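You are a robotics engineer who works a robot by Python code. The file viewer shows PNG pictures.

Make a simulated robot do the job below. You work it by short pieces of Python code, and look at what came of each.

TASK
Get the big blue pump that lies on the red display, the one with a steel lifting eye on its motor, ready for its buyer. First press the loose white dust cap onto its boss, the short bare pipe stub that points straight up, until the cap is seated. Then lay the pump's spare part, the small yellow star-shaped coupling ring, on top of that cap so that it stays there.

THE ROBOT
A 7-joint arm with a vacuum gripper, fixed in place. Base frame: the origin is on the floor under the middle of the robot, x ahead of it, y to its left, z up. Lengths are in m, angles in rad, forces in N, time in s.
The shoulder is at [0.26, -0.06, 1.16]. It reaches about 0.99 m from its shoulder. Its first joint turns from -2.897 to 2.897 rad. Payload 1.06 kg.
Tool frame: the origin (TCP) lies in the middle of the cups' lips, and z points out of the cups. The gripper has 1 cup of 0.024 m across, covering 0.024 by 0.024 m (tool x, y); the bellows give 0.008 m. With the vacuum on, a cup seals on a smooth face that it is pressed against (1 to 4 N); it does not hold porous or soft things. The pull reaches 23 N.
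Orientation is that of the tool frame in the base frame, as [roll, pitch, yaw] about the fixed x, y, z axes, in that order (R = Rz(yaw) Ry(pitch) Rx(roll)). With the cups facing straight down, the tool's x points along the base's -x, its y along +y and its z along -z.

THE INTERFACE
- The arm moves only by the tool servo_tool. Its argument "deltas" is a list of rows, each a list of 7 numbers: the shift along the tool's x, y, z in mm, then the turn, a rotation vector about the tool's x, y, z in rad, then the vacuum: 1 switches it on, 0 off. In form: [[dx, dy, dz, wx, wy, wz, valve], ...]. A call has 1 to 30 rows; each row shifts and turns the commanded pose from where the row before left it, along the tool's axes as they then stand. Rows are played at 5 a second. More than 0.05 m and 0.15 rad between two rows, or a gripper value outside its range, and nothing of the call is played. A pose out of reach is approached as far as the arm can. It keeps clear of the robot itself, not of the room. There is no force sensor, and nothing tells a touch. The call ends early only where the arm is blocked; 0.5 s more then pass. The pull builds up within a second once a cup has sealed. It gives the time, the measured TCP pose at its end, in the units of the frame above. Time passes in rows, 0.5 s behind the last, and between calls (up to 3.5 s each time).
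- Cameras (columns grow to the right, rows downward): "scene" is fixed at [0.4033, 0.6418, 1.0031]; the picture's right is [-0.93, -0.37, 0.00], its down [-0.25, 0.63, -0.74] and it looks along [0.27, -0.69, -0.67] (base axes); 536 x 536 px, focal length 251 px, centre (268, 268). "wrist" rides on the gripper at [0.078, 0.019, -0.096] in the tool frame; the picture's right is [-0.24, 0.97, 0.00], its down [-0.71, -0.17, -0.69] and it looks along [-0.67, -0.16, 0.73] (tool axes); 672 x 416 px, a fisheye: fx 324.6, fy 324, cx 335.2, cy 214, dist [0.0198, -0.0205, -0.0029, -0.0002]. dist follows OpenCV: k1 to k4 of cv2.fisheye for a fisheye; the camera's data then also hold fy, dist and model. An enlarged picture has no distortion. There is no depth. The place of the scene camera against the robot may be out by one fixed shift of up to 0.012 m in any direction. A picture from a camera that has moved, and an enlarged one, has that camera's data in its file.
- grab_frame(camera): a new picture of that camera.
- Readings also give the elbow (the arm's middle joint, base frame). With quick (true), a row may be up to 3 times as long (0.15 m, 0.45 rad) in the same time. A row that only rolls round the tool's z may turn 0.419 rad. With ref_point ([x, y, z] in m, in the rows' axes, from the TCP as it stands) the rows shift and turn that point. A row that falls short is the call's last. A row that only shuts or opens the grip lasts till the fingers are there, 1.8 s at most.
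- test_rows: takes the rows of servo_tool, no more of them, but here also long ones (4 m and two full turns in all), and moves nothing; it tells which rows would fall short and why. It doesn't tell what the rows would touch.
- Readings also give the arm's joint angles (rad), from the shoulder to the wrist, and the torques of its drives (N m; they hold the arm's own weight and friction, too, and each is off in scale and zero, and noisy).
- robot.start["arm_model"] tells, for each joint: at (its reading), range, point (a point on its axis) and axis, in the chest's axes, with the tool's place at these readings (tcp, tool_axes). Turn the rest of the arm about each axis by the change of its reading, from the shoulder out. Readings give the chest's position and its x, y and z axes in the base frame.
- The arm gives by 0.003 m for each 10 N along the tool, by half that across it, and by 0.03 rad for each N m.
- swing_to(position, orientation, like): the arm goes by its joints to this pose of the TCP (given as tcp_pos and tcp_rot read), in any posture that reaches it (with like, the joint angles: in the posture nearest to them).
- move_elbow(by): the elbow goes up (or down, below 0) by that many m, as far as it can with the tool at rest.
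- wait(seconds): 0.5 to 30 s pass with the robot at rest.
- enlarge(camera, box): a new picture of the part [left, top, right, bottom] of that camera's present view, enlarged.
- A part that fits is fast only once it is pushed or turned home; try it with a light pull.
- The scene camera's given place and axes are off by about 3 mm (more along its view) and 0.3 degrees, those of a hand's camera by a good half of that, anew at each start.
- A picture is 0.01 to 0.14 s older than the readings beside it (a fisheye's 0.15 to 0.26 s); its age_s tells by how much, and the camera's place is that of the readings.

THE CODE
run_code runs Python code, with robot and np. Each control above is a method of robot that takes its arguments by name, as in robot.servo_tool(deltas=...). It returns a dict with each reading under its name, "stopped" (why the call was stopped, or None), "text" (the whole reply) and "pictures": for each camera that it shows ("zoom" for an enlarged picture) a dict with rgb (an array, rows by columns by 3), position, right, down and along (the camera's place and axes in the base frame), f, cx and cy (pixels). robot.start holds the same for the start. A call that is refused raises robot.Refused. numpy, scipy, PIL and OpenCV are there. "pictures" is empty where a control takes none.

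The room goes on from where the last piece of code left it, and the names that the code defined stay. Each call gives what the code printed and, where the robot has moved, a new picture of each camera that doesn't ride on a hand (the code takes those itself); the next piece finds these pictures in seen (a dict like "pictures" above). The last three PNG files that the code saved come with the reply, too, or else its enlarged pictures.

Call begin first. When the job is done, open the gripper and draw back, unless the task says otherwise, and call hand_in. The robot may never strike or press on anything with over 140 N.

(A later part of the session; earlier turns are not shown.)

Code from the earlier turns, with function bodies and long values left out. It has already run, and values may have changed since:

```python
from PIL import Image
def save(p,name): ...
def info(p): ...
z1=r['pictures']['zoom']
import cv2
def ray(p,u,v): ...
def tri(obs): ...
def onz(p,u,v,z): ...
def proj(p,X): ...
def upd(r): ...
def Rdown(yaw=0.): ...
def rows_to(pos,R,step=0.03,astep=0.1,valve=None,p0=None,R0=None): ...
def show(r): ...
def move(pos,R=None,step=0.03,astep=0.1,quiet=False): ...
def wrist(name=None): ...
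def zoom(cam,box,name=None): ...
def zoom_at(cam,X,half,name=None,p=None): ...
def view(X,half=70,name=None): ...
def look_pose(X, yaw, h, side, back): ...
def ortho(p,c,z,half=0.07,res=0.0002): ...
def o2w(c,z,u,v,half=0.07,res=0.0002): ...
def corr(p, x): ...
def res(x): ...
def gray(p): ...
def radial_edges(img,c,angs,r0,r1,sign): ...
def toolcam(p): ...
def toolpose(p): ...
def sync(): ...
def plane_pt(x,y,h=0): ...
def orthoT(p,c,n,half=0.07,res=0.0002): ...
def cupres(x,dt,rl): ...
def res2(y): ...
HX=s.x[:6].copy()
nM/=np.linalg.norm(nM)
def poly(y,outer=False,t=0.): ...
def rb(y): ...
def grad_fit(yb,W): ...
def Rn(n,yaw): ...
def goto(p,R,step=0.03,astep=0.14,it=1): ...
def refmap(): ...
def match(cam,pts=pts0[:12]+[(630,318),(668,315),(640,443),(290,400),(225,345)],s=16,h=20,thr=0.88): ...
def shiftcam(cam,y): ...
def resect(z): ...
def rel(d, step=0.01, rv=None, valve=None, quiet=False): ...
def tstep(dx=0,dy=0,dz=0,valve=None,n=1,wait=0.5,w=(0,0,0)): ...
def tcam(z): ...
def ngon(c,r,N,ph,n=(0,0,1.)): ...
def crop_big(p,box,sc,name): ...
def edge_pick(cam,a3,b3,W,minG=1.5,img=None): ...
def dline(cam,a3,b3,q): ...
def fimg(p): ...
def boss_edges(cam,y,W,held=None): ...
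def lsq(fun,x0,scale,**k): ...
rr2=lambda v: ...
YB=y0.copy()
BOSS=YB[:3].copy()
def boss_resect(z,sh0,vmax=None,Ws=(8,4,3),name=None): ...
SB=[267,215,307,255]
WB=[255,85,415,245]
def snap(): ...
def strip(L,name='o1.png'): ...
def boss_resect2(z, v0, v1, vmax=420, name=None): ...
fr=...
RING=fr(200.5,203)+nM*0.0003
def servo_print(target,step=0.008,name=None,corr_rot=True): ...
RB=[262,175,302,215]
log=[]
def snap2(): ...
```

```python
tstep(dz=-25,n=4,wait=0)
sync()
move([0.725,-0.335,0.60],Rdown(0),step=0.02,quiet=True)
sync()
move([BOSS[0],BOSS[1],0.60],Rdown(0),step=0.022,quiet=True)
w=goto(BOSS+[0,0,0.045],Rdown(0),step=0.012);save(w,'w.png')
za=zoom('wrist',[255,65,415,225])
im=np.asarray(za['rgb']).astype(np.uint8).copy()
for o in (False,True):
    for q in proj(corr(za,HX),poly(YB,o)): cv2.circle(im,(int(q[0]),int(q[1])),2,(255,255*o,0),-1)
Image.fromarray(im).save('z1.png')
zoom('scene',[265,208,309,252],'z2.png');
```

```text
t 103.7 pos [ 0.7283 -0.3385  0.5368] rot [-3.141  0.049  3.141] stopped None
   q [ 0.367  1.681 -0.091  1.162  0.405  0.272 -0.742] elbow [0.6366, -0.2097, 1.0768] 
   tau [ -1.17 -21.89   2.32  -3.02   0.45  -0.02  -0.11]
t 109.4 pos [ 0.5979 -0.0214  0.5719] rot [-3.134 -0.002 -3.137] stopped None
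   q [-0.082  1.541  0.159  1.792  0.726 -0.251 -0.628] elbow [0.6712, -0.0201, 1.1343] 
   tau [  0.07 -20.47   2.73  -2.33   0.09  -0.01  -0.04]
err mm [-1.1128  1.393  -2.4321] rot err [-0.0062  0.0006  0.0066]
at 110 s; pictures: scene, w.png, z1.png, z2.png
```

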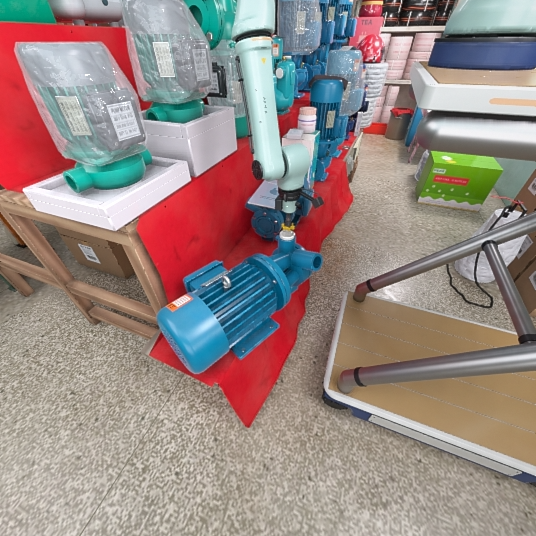

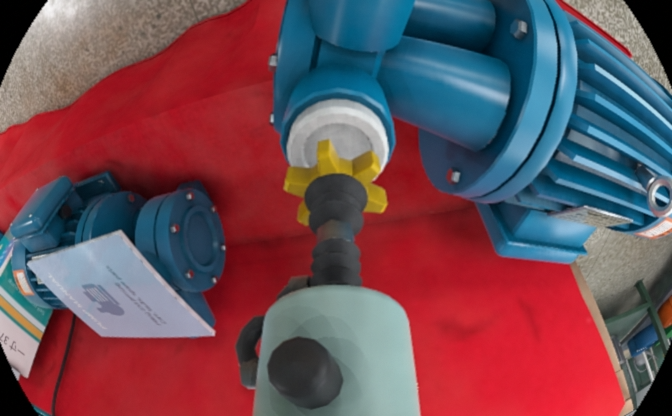

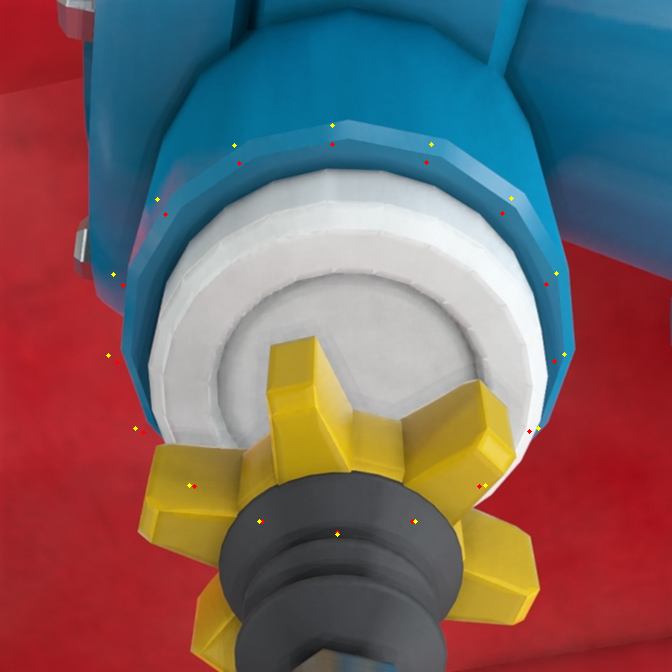

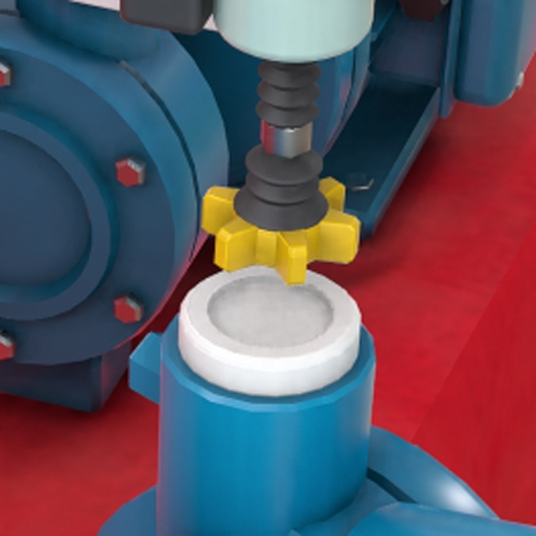

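```python
y,tp,tR=boss_resect2(za,(347,120),(575,350),440)
sync()
rel(BOSS+[0.0005,0.0003,0.0255]-tp,step=0.005,rv=np.cross(tR[:,2],[0,0,-1.]));robot.wait(seconds=0.5)
za=zoom('wrist',[255,75,415,235])
im=np.asarray(za['rgb']).astype(np.uint8).copy()
for o in (False,True):
    for q in proj(corr(za,HX),poly(YB,o)): cv2.circle(im,(int(q[0]),int(q[1])),2,(255,255*o,0),-1)
Image.fromarray(im).save('z1.png')
zoom('scene',SB,'z2.png');
```

```text
edges 16 shift [-0.195  -1.6304  1.1304  0.5195 -0.3838 -0.2949] res [-0.3  0.   0.   0.   0.   0.3  0.   0.3 -0.2  0.  -0.  -0.3 -0.  -0.
 -0.   0.5]
tool-boss mm [-1.2766 -0.2106 43.7184] axis [-0.0002 -0.0057 -1.    ]
t 111.0 pos [ 0.5986 -0.0204  0.5545] rot [ 3.136  0.001 -3.136] stopped None
   q [-0.07   1.583  0.164  1.745  0.705 -0.246 -0.627] elbow [0.6706, -0.0218, 1.1148] 
   tau [ -0.06 -20.67   2.52  -2.47  -0.08  -0.05  -0.1 ]
at 112 s; pictures: scene, z1.png, z2.png
```

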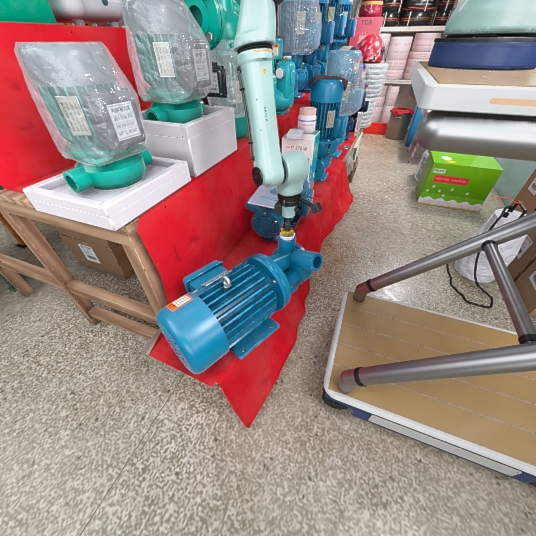

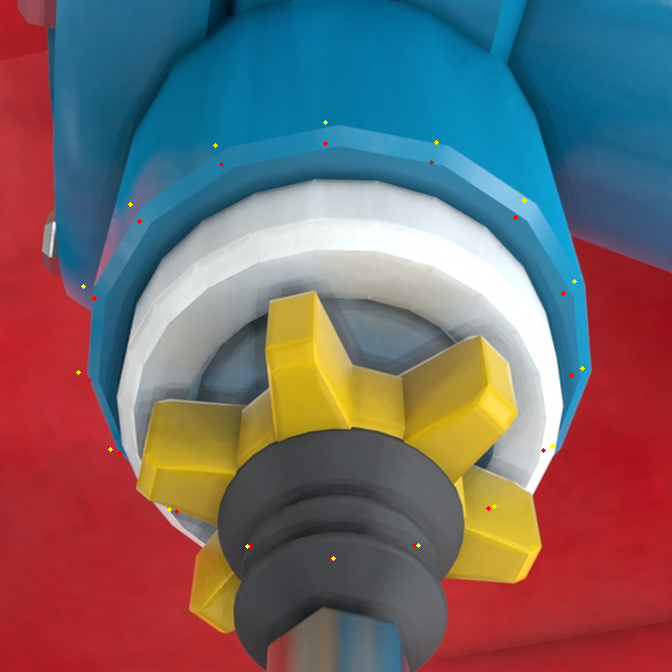

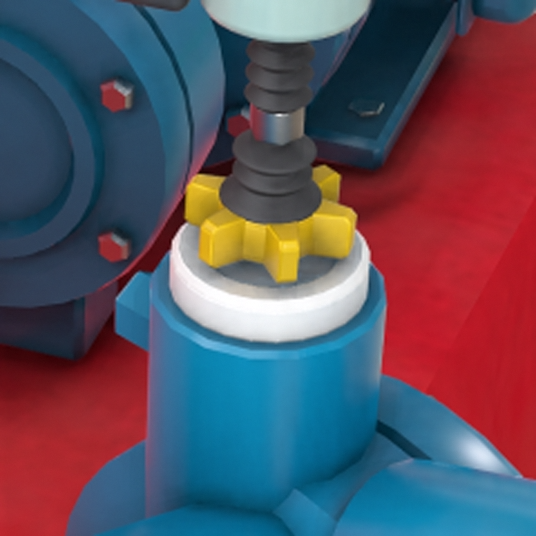

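```python
y,tp,tR=boss_resect2(za,(338,125),(591,369),440)
log=[];snap()
for d in (2,2,2):
    tstep(dz=d,n=1);snap()
strip(log[-4:])
```

```text
edges 14 shift [-0.4086 -1.1238 -0.1977  0.5145  0.0753 -0.2685] res [-0.3 -0.  -0.   0.   0.3  0.   0.3 -0.2  0.  -0.2 -0.2  0.   0.   0.2]
tool-boss mm [ 0.5265 -0.0934 25.5352] axis [ 0.0032  0.0064 -1.    ]
t 112.7 pos [ 0.5994 -0.0204  0.5531] rot [ 3.136  0.001 -3.136] stopped None
   q [-0.072  1.587  0.164  1.742  0.705 -0.248 -0.627] elbow [0.6719, -0.0214, 1.1175] 
   tau [  0.03 -21.25   1.97  -2.18   0.06   0.07  -0.06]
t 113.5 pos [ 0.6006 -0.0214  0.5516] rot [ 3.136 -0.001 -3.136] stopped None
   q [-0.075  1.588  0.161  1.737  0.707 -0.241 -0.627] elbow [0.6725, -0.0228, 1.112] 
   tau [ -0.11 -18.58   2.65  -3.05   0.05   0.05   0.04]
t 114.5 pos [ 0.599  -0.0205  0.5509] rot [ 3.136 -0.001 -3.136] stopped None
   q [-0.077  1.592  0.159  1.733  0.707 -0.239 -0.625] elbow [0.6699, -0.0213, 1.1131] 
   tau [  0.29 -16.09   1.9   -2.6    0.02   0.01   0.04]
at 115 s; pictures: scene, o1.png
```

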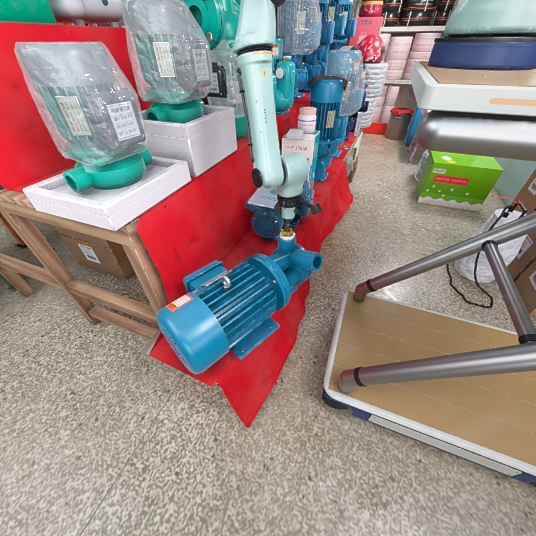

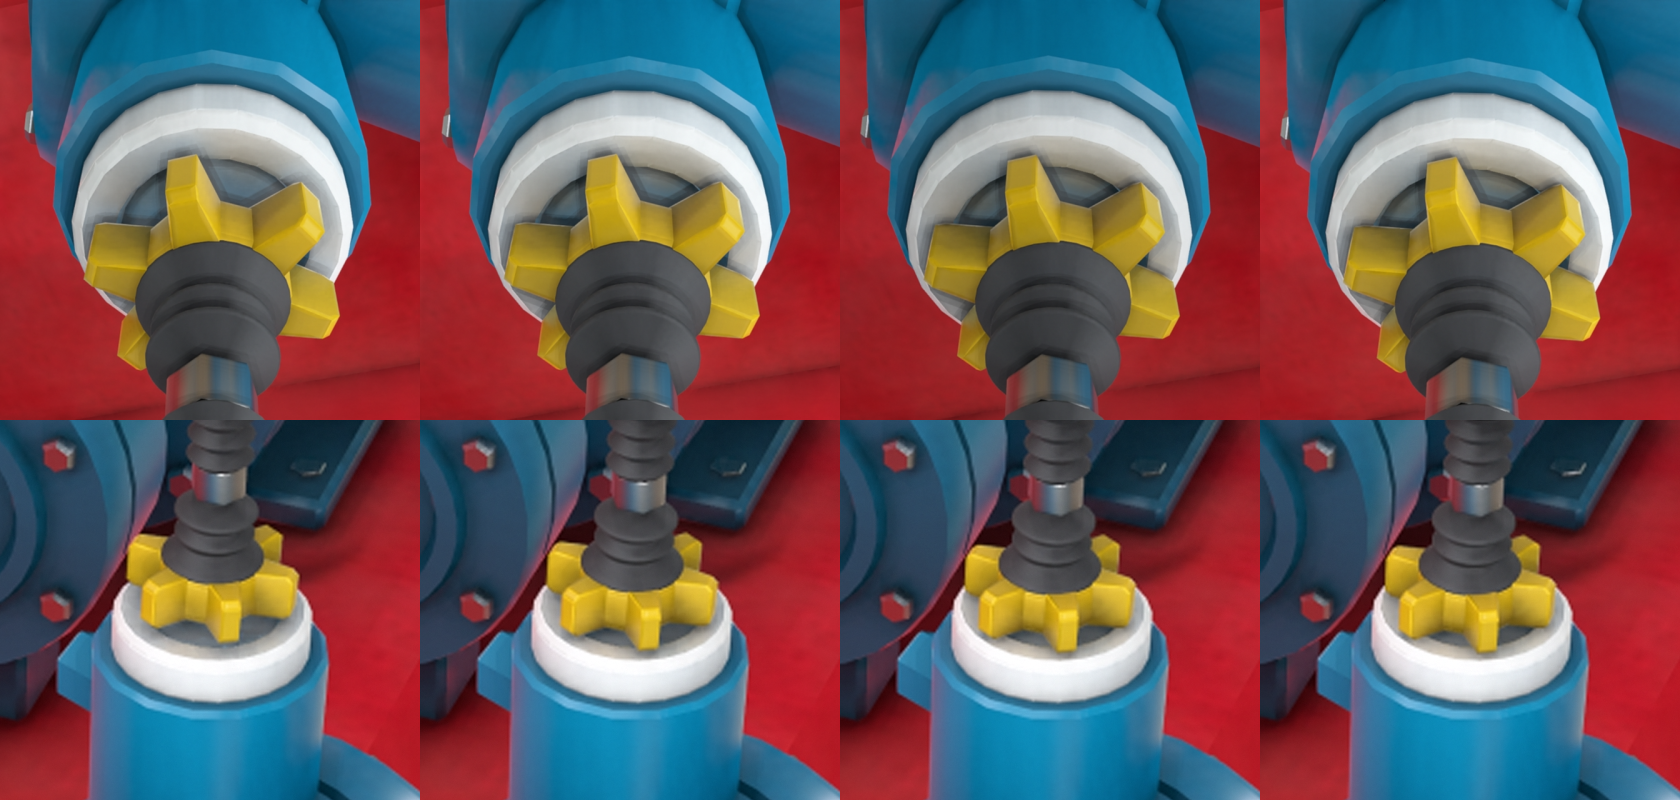

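```python
tstep(dz=-1)
tstep(valve=0,wait=1.5);snap()
tstep(dz=-6,n=6);snap()
tstep(dz=-12,n=6);snap()
tstep(dz=-40,n=5);snap()
strip(log[-4:])
```

```text
t 115.3 pos [ 0.5988 -0.0207  0.5509] rot [ 3.136  0.001 -3.136] stopped None
   q [-0.073  1.592  0.162  1.735  0.705 -0.243 -0.625] elbow [0.6714, -0.0234, 1.1131] 
   tau [  0.01 -18.49   1.76  -2.35   0.15  -0.02   0.06]
t 117.4 pos [ 0.6004 -0.0205  0.5507] rot [ 3.136 -0.001 -3.136] stopped None
   q [-0.075  1.592  0.161  1.733  0.705 -0.241 -0.625] elbow [0.6725, -0.0236, 1.1106] 
   tau [  0.6  -30.06   2.23  -0.66   0.43   0.07   0.05]
t 119.6 pos [ 0.5996 -0.0205  0.5558] rot [ 3.136 -0.001 -3.136] stopped None
   q [-0.073  1.578  0.164  1.751  0.705 -0.246 -0.625] elbow [0.6704, -0.023, 1.1179] 
   tau [ -0.09 -30.69   2.37  -0.61   0.44   0.07   0.02]
t 121.7 pos [ 0.5998 -0.0211  0.5679] rot [ 3.136 -0.001 -3.136] stopped None
   q [-0.072  1.55   0.164  1.78   0.705 -0.248 -0.621] elbow [0.6718, -0.0269, 1.1328] 
   tau [ -0.72 -30.64   3.14  -0.79   0.29   0.11   0.04]
t 123.6 pos [ 0.5986 -0.0209  0.6087] rot [ 3.136 -0.001 -3.136] stopped None
   q [-0.058  1.456  0.176  1.878  0.733 -0.255 -0.644] elbow [0.6755, -0.0278, 1.1685] 
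   tau [ -0.48 -30.02   2.1   -0.48   0.41   0.08   0.04]
at 124 s; pictures: scene, o1.png
```

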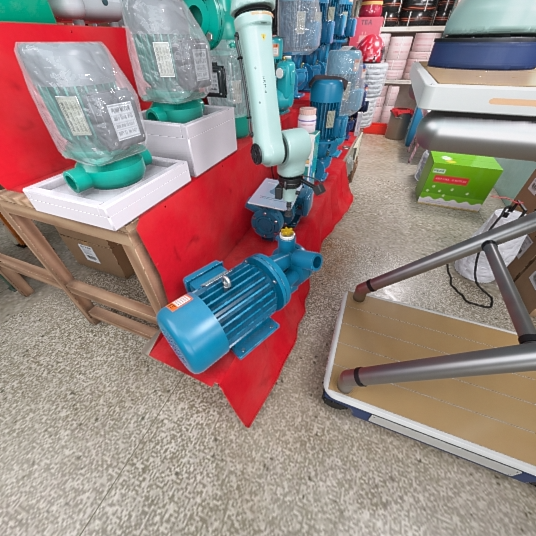

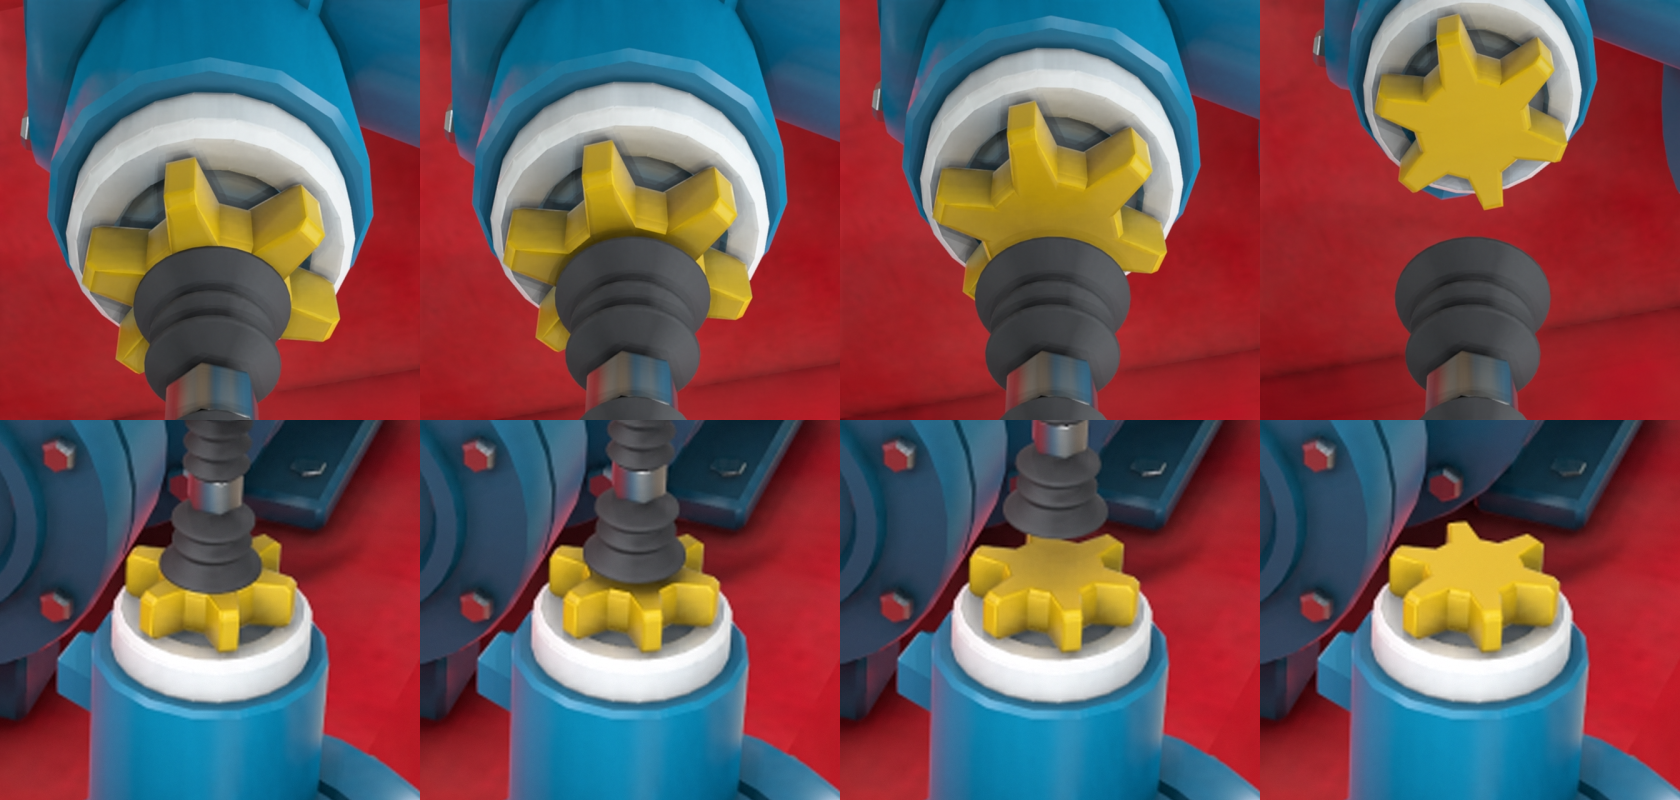

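```python
sync()
move([0.598,-0.03,0.70],Rdown(0),quiet=True);sync()
move(robot.start['tcp_pos'],Rdown(0))
za=zoom('scene',SB)
robot.wait(seconds=6)
zb_=zoom('scene',SB)
zf=zoom('scene',[230,160,340,270])
Image.fromarray(np.hstack([np.asarray(z1['rgb']),np.asarray(zf['rgb'])]).astype(np.uint8)).save('o1.png')
Image.fromarray(np.hstack([np.asarray(za['rgb']),np.asarray(zb_['rgb'])]).astype(np.uint8)).save('o2.png')
zoom('wrist',[480,80,580,180],'z1.png');
```

```text
t 126.8 pos [ 0.4925 -0.2142  0.7161] rot [-3.141 -0.007  3.139] stopped None
   q [ 0.52   1.218  0.145  2.313  0.36  -0.407 -0.799] elbow [0.6131, -0.2526, 1.2656] 
   tau [ -0.1  -26.9    1.9    0.47   0.59   0.06   0.06]
at 133 s; pictures: scene, o1.png, o2.png, z1.png
```

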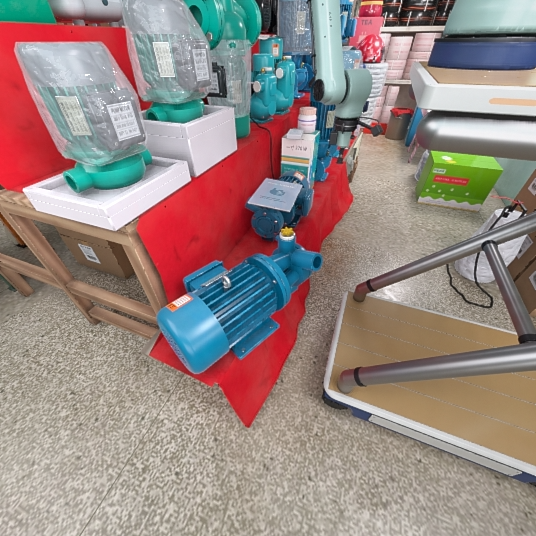

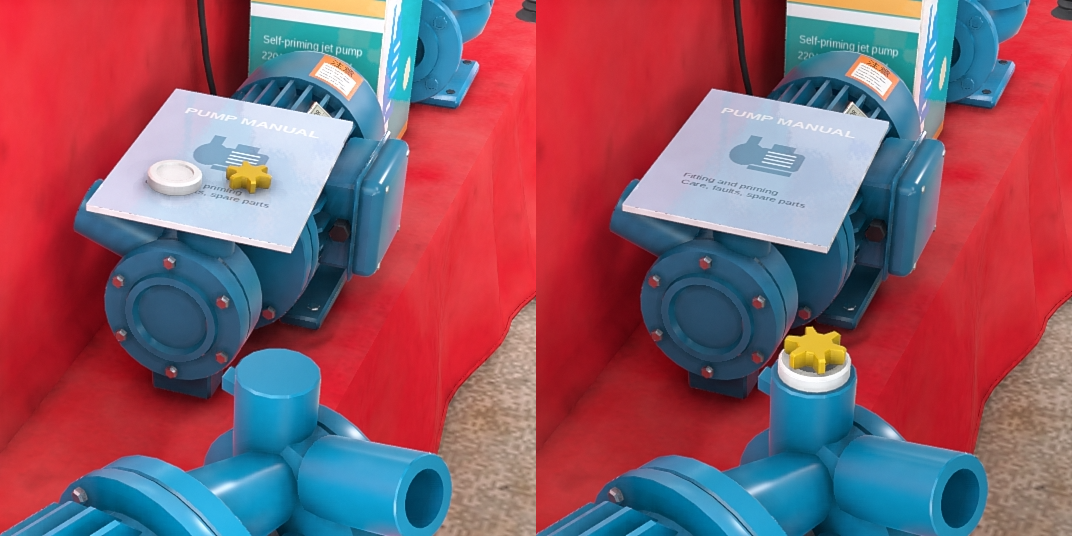

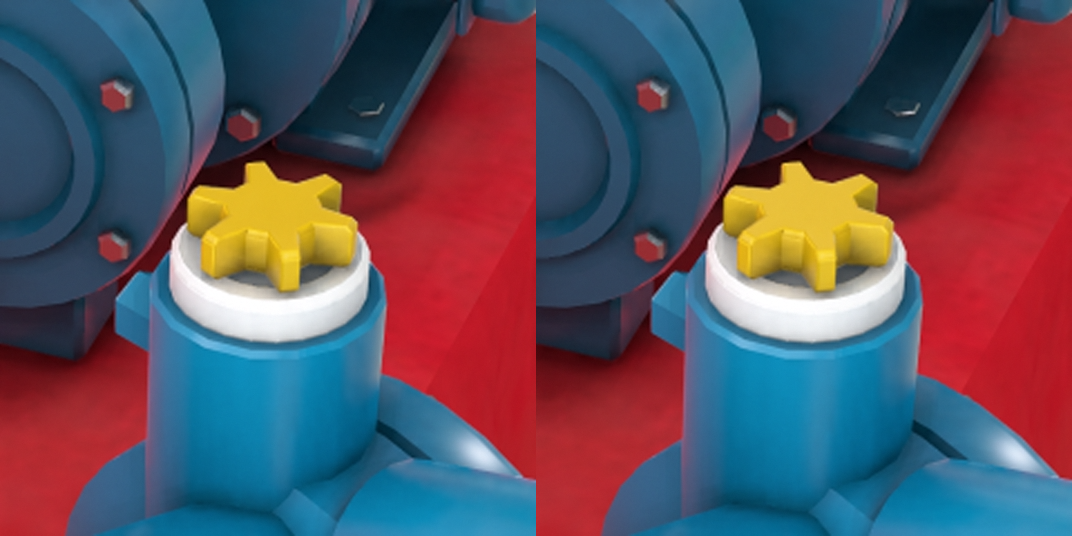

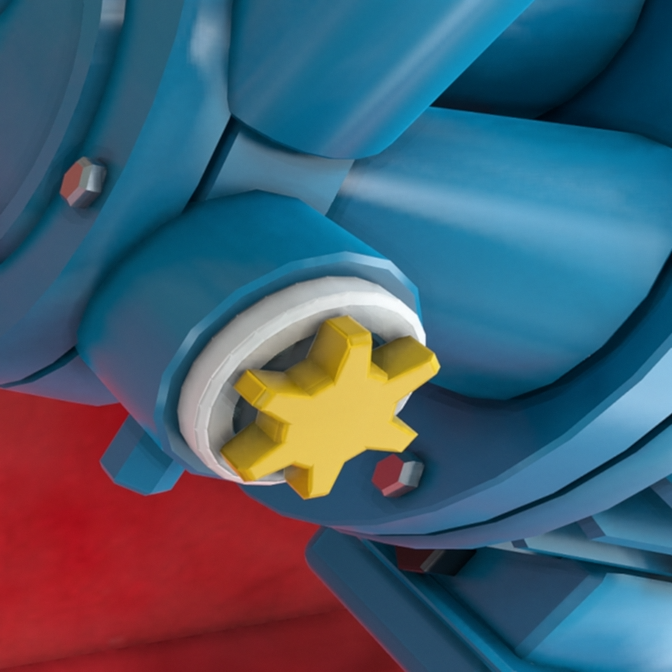

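Request:
hand_in()

```text
Handed in.
```

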